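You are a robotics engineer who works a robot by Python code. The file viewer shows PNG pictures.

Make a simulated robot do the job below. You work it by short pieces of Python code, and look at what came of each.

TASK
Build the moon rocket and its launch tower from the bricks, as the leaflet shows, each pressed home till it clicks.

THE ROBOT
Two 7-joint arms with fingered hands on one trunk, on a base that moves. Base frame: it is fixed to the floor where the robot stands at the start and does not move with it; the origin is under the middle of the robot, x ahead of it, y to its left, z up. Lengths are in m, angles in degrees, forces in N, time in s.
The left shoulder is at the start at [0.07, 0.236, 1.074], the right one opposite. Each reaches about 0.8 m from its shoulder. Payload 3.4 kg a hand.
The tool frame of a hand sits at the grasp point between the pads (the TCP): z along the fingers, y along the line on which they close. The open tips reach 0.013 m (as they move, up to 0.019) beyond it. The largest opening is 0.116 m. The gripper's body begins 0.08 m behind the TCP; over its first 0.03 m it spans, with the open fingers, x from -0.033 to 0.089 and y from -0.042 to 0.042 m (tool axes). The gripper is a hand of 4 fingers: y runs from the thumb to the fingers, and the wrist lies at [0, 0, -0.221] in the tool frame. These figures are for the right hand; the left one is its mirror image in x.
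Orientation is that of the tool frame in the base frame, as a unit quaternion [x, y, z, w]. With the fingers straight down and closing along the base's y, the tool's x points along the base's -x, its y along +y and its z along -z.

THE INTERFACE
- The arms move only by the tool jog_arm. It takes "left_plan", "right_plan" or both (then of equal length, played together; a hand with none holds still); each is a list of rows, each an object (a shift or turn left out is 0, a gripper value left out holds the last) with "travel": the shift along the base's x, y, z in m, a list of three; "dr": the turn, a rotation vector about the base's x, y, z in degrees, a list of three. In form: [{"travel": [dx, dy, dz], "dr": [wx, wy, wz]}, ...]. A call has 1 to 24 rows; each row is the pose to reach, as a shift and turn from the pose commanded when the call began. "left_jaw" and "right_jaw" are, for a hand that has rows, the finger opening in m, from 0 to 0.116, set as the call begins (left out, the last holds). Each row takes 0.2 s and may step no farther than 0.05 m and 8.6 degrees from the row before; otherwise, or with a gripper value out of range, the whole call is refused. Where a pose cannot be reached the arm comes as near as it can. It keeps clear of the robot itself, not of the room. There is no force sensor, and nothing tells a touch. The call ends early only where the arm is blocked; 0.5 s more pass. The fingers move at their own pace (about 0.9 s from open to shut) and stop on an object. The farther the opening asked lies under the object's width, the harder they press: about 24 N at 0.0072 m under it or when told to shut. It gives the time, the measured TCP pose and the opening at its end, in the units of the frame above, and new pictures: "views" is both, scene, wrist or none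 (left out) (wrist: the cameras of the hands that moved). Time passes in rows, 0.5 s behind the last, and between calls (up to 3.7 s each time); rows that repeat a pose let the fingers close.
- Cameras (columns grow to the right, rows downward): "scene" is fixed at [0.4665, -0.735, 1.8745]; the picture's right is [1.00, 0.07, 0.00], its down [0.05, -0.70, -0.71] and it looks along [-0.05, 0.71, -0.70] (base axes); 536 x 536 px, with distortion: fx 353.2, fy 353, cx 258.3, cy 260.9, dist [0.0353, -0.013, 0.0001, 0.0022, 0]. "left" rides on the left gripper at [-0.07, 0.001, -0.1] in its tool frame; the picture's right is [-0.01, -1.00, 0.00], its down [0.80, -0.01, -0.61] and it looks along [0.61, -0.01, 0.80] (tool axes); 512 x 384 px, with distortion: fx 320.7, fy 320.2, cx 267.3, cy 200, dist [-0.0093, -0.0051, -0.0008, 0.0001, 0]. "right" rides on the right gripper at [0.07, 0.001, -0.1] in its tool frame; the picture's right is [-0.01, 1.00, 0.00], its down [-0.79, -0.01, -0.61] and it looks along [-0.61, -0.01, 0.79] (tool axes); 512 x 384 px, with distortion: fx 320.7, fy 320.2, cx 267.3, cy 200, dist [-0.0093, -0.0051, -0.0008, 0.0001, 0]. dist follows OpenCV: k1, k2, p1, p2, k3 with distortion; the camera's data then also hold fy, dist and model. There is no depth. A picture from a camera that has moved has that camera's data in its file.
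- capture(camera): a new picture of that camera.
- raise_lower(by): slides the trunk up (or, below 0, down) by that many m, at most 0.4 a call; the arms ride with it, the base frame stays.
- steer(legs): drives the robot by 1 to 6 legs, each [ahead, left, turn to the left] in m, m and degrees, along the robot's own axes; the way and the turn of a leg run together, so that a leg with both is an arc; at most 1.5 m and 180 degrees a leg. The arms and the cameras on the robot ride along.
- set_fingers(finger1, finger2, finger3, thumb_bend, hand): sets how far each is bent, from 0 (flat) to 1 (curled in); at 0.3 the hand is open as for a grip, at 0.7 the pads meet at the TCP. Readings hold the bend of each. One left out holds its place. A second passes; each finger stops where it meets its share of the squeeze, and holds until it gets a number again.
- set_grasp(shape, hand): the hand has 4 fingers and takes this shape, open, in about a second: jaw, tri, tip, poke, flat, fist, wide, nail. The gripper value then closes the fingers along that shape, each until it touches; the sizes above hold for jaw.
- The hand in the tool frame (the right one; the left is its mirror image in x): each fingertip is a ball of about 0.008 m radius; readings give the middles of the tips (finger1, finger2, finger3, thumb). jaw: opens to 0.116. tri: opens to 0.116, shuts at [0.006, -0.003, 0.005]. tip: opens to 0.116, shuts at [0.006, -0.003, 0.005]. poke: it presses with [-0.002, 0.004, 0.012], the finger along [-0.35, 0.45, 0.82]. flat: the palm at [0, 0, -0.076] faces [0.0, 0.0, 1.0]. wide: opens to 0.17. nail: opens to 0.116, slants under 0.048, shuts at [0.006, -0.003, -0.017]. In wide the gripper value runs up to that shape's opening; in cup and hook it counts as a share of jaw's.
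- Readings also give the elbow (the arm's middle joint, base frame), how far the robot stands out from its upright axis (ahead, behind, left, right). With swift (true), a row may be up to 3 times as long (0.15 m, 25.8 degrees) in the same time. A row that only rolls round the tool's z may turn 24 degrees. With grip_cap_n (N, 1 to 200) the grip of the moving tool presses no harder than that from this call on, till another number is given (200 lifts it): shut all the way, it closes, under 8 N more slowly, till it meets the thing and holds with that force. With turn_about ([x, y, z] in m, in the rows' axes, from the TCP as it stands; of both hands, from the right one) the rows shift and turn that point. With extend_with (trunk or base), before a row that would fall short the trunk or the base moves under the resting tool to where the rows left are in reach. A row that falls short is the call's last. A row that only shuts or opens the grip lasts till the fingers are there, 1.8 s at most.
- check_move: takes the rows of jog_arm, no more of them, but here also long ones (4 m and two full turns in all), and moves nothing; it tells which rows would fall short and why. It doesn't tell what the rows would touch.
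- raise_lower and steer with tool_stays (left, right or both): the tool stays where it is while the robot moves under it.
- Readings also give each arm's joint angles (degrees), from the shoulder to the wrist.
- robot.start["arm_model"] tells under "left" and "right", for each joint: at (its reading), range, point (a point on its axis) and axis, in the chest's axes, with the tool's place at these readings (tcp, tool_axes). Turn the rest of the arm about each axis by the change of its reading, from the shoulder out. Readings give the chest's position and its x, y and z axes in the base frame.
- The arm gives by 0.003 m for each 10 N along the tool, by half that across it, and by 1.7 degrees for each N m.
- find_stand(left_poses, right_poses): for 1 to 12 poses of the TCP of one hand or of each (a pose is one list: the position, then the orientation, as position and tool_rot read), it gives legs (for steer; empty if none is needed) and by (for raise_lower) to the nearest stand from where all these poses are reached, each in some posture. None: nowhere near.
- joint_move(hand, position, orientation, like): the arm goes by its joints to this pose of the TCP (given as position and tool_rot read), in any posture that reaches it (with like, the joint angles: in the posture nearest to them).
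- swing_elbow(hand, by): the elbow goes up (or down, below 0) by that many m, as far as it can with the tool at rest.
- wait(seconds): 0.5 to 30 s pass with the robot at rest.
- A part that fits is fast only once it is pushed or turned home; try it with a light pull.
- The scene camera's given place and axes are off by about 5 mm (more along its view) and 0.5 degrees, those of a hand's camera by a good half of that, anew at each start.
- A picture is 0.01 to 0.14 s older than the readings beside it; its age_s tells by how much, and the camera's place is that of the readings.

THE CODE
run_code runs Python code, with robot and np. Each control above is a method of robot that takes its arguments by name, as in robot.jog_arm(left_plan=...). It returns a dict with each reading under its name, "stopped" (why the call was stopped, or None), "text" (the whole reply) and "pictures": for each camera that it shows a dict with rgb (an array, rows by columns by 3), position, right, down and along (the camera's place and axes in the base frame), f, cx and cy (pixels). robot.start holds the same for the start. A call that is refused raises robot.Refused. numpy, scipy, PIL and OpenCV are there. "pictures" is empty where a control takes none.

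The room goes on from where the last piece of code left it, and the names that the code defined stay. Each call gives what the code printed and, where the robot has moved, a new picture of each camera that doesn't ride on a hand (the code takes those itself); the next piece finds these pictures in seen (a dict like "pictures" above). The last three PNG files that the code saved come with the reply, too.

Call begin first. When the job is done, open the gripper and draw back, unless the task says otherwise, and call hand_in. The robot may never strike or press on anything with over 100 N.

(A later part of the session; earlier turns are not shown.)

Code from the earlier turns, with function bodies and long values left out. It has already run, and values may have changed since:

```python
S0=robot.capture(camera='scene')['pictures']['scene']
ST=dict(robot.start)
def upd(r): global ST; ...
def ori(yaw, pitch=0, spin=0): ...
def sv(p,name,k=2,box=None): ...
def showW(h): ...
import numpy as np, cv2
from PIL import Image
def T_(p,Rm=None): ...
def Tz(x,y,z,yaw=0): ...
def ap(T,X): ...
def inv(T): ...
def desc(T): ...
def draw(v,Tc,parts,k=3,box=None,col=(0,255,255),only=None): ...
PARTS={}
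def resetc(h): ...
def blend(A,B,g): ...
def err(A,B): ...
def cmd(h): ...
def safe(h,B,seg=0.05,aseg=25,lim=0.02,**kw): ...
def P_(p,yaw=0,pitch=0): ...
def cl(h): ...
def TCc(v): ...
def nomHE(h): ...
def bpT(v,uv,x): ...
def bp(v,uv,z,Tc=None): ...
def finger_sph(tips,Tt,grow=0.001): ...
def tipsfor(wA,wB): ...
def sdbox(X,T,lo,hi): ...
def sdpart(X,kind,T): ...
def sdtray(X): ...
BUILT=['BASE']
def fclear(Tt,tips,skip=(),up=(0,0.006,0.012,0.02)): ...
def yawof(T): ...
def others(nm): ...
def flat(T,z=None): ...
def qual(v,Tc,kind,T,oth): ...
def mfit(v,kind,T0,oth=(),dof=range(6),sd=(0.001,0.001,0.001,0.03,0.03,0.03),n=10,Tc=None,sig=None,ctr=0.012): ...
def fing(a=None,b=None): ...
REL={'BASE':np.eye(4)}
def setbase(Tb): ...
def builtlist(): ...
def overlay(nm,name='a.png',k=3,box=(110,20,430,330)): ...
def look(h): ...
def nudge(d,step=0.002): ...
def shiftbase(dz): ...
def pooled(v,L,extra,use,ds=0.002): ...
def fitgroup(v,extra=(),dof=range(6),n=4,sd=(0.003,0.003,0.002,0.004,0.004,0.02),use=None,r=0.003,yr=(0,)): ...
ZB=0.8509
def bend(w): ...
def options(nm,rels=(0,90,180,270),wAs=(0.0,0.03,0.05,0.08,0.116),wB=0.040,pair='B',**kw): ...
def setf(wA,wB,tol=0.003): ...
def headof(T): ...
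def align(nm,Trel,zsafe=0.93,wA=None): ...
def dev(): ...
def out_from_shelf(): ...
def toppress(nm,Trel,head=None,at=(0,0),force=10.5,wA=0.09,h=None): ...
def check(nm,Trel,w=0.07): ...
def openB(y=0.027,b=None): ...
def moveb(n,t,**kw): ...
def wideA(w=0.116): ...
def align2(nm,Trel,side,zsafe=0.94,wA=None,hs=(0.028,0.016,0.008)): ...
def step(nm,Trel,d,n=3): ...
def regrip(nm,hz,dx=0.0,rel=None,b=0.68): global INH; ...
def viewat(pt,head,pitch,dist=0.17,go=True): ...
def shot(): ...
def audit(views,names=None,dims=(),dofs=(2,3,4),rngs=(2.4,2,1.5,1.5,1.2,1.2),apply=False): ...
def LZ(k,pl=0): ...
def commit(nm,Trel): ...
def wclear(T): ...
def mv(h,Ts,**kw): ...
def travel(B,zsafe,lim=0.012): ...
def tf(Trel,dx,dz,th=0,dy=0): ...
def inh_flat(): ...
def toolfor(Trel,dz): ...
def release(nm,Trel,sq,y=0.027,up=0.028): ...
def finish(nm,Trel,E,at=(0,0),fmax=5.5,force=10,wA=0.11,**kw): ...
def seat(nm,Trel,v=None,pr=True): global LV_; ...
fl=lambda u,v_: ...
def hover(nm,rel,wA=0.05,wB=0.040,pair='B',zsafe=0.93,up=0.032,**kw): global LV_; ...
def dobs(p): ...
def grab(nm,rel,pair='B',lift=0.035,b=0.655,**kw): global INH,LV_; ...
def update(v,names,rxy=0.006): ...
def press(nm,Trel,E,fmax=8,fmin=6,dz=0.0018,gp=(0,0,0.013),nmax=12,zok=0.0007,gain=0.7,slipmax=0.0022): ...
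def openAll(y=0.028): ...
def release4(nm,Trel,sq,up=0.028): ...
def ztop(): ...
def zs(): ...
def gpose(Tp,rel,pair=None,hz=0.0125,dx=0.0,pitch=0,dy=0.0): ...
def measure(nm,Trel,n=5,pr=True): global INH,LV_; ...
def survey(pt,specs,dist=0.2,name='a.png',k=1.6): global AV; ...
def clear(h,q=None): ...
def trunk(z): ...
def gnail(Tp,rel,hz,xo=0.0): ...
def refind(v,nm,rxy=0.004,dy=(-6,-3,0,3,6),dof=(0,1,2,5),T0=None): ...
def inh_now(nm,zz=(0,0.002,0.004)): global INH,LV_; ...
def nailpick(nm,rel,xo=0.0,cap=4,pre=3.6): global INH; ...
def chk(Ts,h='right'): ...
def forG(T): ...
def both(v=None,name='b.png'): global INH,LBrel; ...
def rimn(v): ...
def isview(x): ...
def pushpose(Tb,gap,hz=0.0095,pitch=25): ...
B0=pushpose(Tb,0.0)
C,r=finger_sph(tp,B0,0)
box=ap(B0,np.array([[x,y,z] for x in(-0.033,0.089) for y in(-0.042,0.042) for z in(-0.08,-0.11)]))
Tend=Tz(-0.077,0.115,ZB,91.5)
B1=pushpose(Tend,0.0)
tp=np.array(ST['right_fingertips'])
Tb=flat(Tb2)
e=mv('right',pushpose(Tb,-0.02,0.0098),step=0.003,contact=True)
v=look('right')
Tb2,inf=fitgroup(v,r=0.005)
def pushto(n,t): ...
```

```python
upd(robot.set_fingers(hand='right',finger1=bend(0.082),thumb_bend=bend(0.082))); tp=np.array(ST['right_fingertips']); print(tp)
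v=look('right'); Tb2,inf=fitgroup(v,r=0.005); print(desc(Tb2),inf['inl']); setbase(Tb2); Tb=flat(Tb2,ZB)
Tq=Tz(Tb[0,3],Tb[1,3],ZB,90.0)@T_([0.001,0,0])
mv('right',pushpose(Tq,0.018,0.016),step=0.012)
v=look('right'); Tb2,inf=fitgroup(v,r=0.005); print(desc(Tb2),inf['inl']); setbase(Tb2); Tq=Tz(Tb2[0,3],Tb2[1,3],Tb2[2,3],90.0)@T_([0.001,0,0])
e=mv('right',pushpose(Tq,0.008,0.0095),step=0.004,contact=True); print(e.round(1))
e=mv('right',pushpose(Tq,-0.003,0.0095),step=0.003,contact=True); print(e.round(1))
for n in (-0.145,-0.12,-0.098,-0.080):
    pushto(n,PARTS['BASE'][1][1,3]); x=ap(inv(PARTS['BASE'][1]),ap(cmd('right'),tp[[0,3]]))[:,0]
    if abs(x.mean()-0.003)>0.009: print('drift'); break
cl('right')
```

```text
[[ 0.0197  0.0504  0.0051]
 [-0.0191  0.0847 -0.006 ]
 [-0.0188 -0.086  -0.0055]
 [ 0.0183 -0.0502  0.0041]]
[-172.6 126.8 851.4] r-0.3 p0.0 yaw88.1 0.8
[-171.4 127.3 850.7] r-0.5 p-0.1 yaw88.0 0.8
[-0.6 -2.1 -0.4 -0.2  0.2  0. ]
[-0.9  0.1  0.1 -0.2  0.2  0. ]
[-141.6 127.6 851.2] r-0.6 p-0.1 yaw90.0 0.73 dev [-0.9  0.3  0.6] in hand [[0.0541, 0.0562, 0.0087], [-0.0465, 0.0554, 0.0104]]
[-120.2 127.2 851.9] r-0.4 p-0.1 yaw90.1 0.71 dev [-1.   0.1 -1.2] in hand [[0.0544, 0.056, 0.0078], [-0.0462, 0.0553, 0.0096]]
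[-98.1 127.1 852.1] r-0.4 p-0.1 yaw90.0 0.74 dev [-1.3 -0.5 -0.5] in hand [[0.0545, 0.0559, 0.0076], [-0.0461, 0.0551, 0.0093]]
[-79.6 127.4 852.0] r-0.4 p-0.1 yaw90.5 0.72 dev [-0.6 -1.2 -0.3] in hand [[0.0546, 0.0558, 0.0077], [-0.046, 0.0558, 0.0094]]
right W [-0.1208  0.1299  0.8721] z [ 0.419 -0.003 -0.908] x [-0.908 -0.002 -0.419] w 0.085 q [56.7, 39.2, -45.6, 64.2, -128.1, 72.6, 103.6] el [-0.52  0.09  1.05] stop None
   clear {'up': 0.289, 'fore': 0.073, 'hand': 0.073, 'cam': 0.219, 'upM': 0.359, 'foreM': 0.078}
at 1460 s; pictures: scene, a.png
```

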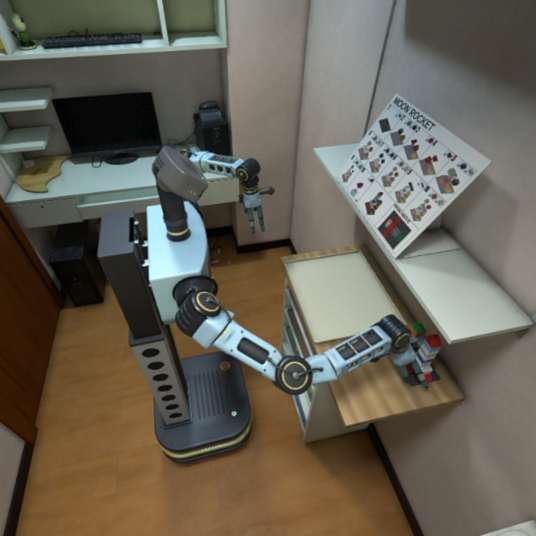

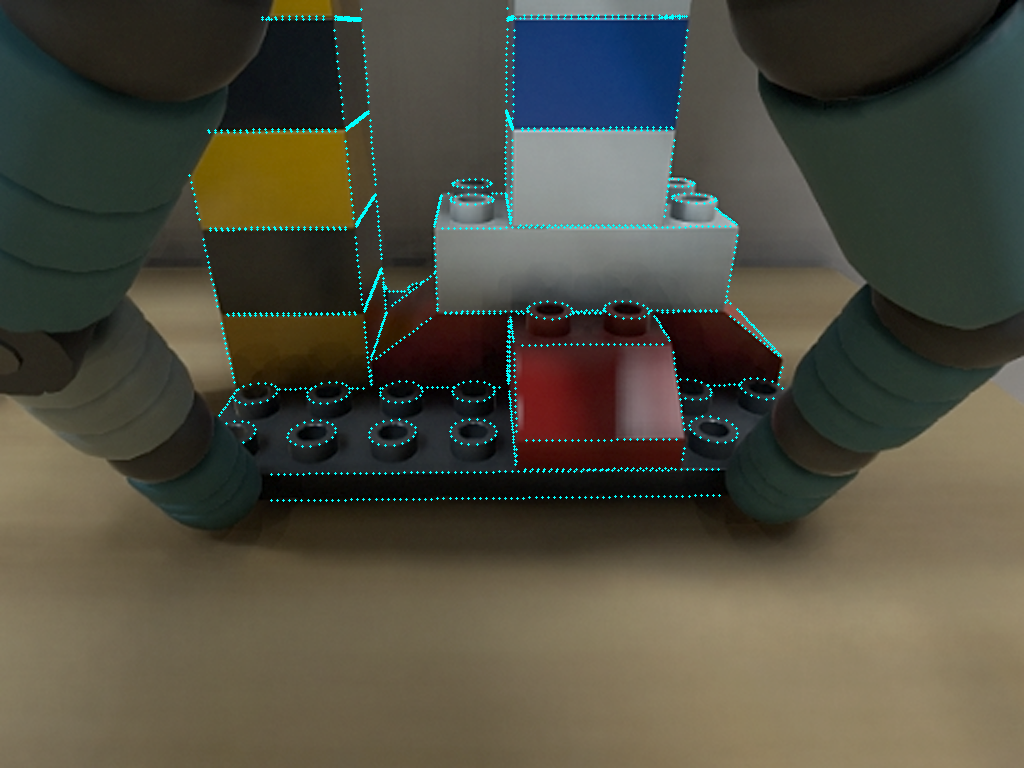

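```python
mv('right',T_([-0.015,0,0.003])@cmd('right'),step=0.005,contact=True); mv('right',T_([-0.06,0,0.04])@cmd('right'),step=0.02,contact=True)
upd(robot.set_grasp(shape='jaw',hand='right')); mv('right',cmd('right'),jaw=0.116,hold=4)
setbase(flat(PARTS['BASE'][1],ZB))
V=[viewat([0.010,0,0.075],hd,pt,0.235) for hd,pt in [(0,40),(30,40),(-25,40)]]
for x in V: print(desc(x),fclear(x,tipsfor(0.116,0.116),up=(0,)),round(wclear(x),3))
assert min(wclear(x) for x in V)>0.025
chk(V)
AV=[]
for i,x in enumerate(V):
    safe('right',x,seg=0.05,aseg=15); v=shot(); AV.append(v); sv(v['rgb'][::-1,::-1],'v%d.png'%i,2.2)
cl('right'); RL=audit(AV,names=[n for n in BUILT if n not in('BASE','K1')])
print([(n,round(float(RL[n][2,3]-REL[n][2,3])*1000,2)) for n in BUILT if n not in('BASE','K1')])
```

```text
[-184.5 136.8 974.0] r180.0 p40.0 yaw180.0 [('G', 63.8), ('O', 63.9), ('GP', 67.5)] 0.084
[-170.1 84.5 974.0] r180.0 p40.0 yaw-150.0 [('LB', 57.1), ('W1', 57.2), ('R5', 58.9)] 0.059
[-175.0 181.1 974.0] r-180.0 p40.0 yaw155.0 [('G', 47.0), ('O', 47.2), ('GP', 51.7)] 0.068
every row is in reach
right fingertips at the last pose, as now bent (base frame): [[0.814, -0.038, 0.958], [0.843, -0.041, 0.982], [0.825, -0.172, 0.982], [0.797, -0.169, 0.958]]
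  view [-79.8 127.4 851.0] r-0.3 p0.2 yaw90.4 0.75
  view [-79.3 126.4 850.4] r-0.2 p0.5 yaw90.5 0.86
  view [-78.9 127.7 851.9] r-0.3 p-0.1 yaw90.1 0.84
right W [-0.1747  0.1821  0.9738] z [ 0.582 -0.274 -0.765] x [-0.694  0.322 -0.644] w 0.1158 q [52.5, 44.5, -44.6, 101.8, -150.0, 92.1, 150.1] el [-0.54  0.07  1.05] stop None
   clear {'up': 0.31, 'fore': 0.071, 'hand': 0.068, 'cam': 0.188, 'upM': 0.382, 'foreM': 0.198}
median 0.24
   Y2 [48.0 0.0 7.4] r0.0 p-0.2 yaw-90.0 top 19.82
   R3 [16.0 0.0 6.8] r-0.3 p1.0 yaw180.0 top 19.19
   R1 [-16.0 -32.0 6.8] r0.0 p0.0 yaw90.0 top 19.20
   R2 [-16.0 32.0 6.9] r0.2 p0.0 yaw-90.0 top 19.28
   R4 [-48.0 0.0 6.6] r0.3 p0.1 yaw0.0 top 18.99
   K2 [48.0 0.0 26.3] r0.0 p-0.3 yaw-90.0 top 38.70
   W42 [-16.0 -0.0 25.9] r-0.8 p-0.2 yaw0.0 top 38.34
   W3 [-16.0 -0.0 45.5] r-0.0 p0.1 yaw180.0 top 57.89
   Y1 [48.0 -0.0 45.5] r-0.1 p0.4 yaw-90.0 top 57.92
   B [-16.0 -0.0 64.5] r0.2 p0.0 yaw-90.0 top 76.93
   K3 [48.0 -0.0 64.7] r0.0 p-0.0 yaw-180.0 top 77.09
   W2 [-16.0 -0.0 83.6] r-0.2 p0.4 yaw-90.0 top 96.00
   Y3 [48.0 0.0 83.6] r0.5 p-0.1 yaw0.0 top 95.96
   GP [16.0 -0.0 103.0] r-0.3 p0.2 yaw180.0 top 102.60
   W1 [-16.0 -0.0 109.3] r-0.1 p0.2 yaw180.0 top 121.74
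   O [48.0 0.0 109.8] r0.1 p0.3 yaw-0.0 top 122.20
   G [48.0 -0.0 128.6] r-0.2 p0.0 yaw0.0 top 128.19
   LB [-16.0 -0.0 128.8] r0.3 p0.0 yaw-90.0 top 141.22
   R5 [-16.0 0.0 147.7] r-0.4 p0.0 yaw-0.0 top 160.14
[('Y2', 0.62), ('R3', -0.01), ('R1', 0.0), ('R2', 0.08), ('R4', -0.21), ('K2', 0.3), ('W42', -0.06), ('W3', 0.29), ('Y1', 0.32), ('B', 0.13), ('K3', 0.29), ('W2', -0.0), ('Y3', -0.04), ('GP', 0.2), ('W1', 0.14), ('O', 0.6), ('G', 0.19), ('LB', 0.42), ('R5', 0.14)]
at 1474 s; pictures: scene, v0.png, v1.png, v2.png
```

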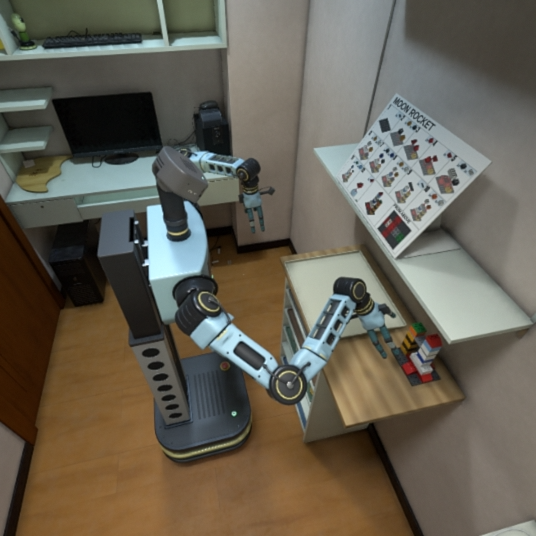

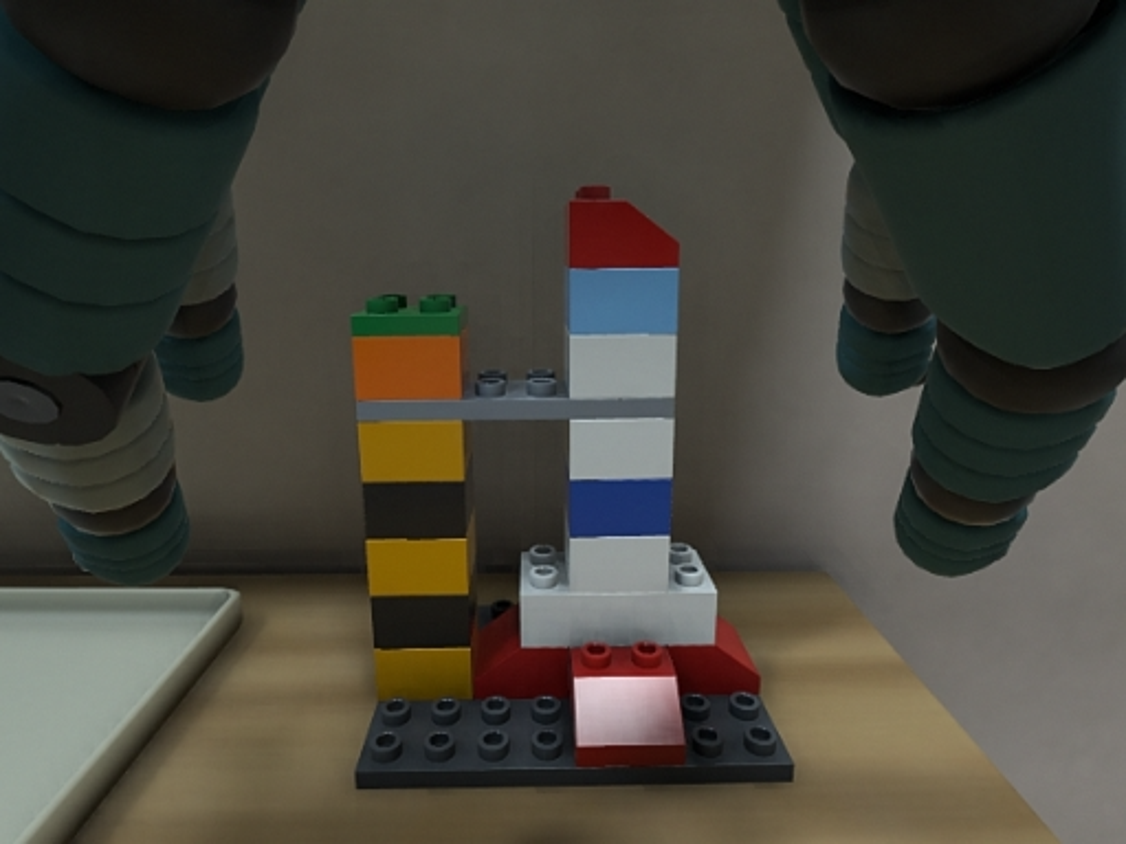

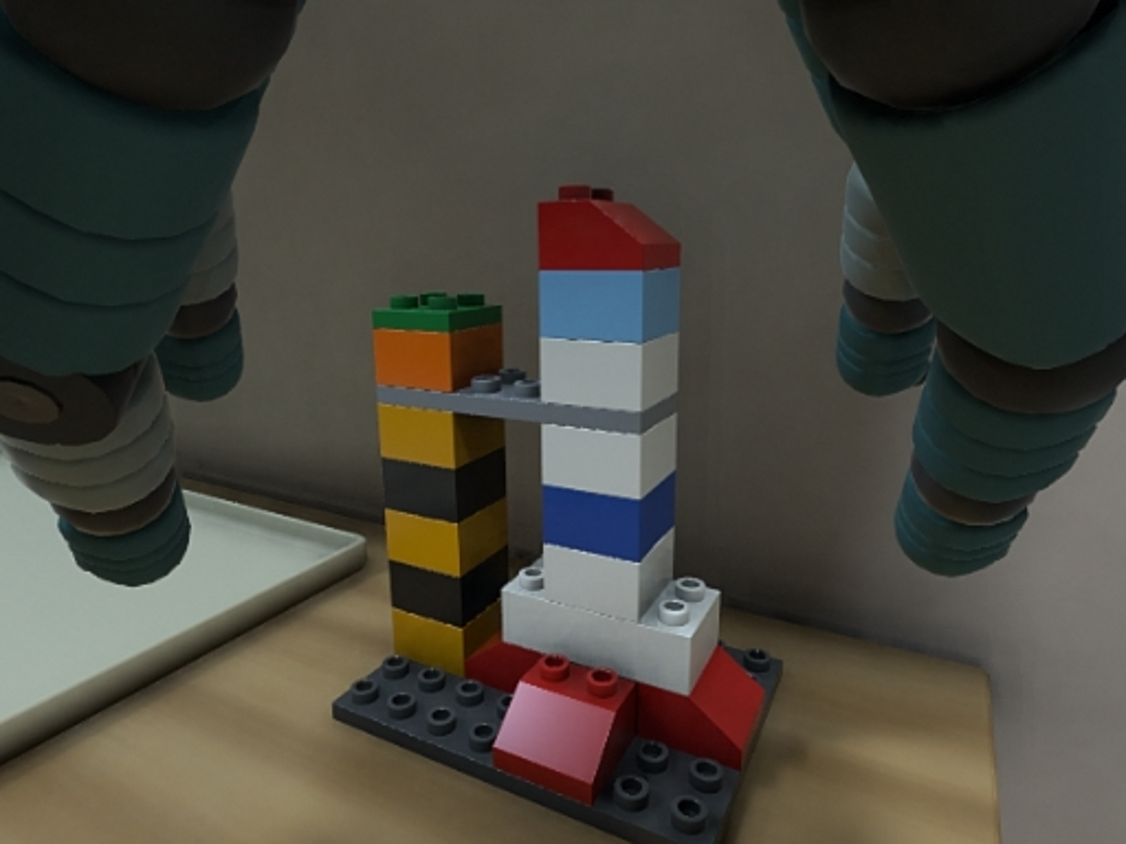

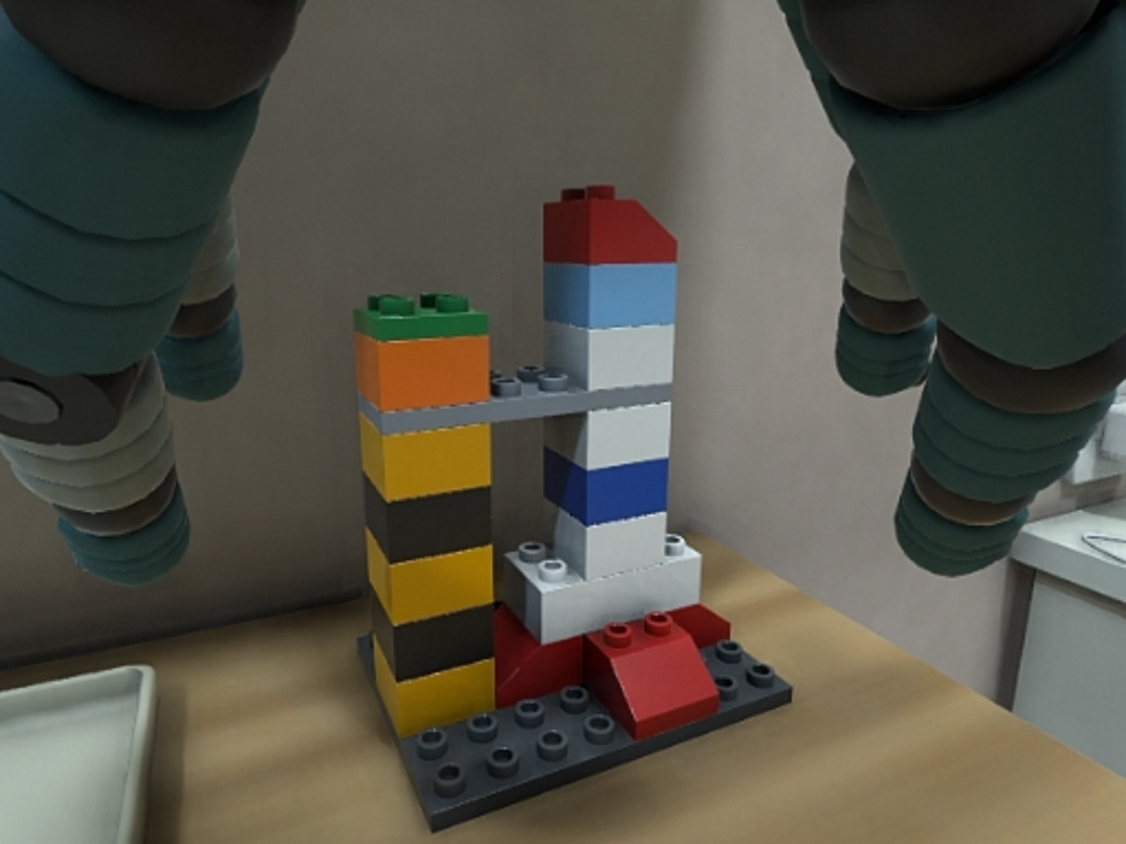

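```python
safe('right',P_([-0.29,0.15,1.0],10,25),seg=0.06,aseg=20)
moveb(-0.95,0.50); upd(robot.wait(seconds=2)); cl('right'); showW('left')
s=robot.capture(camera='scene'); s=s['pictures']['scene'] if 'pictures' in s else s
sv(np.hstack([S0['rgb'][80:460,250:536],s['rgb'][80:460,250:536]]),'a.png',2.2)
```

```text
base [-0.9505  0.5014  0.    ] 17.6 None
right W [-0.453   0.1679  1.0035] z [ 0.416  0.072 -0.907] x [-0.893 -0.157 -0.422] w 0.1158 q [43.6, 73.1, -29.8, 116.9, -105.4, 86.1, 115.2] el [-0.8   0.    1.11] stop None
   clear {'up': 0.547, 'fore': 0.302, 'hand': 0.267, 'cam': 0.373, 'upM': 0.653, 'foreM': 0.438}
left W [-0.6114  0.798   1.0069] z [ 0.083 -0.001 -0.997] x [-0.997 -0.002 -0.083] w 0.1155 q [114.6, 88.6, -99.1, 137.1, -81.8, 96.7, -40.9] el [-0.85  1.01  1.17] stop None
at 1483 s; pictures: scene, a.png
```

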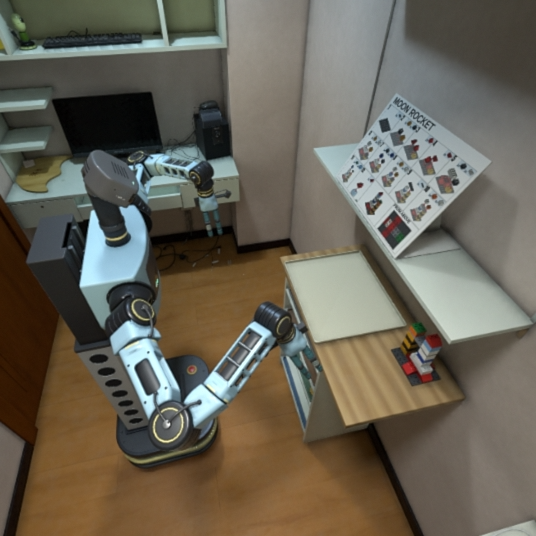

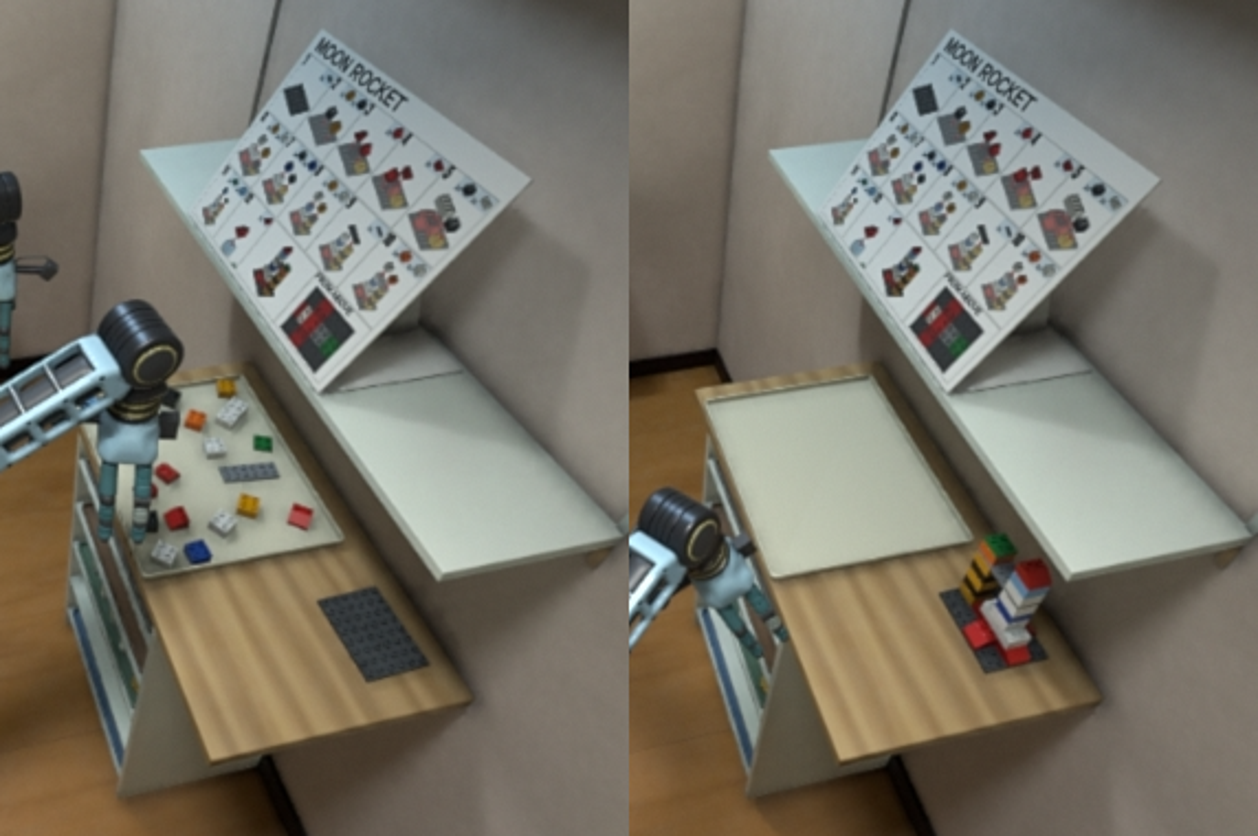

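View /workdir/runs/start0/tc.png

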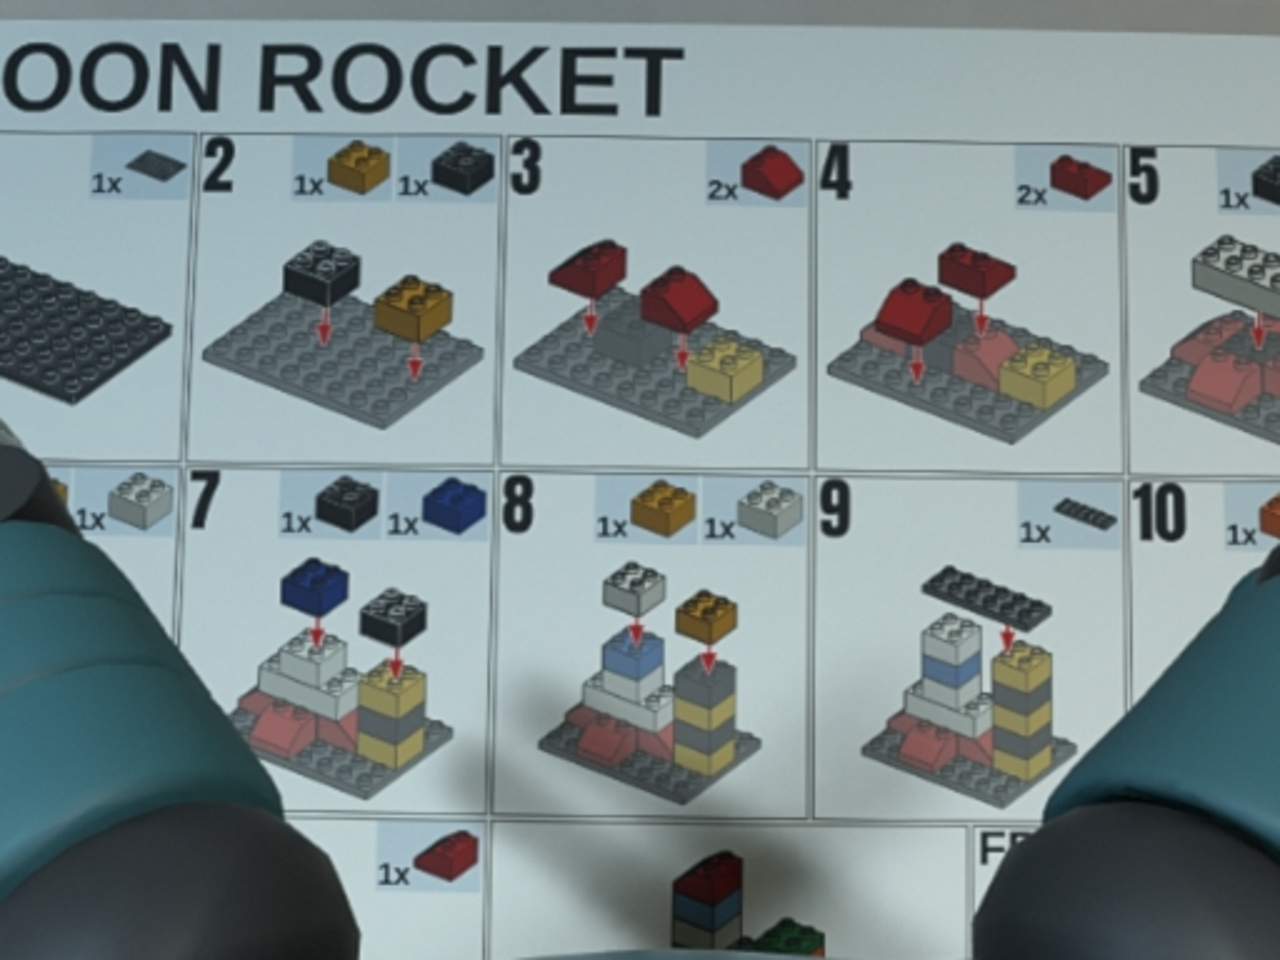

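Request:
hand_in()

```text
Handed in.
```

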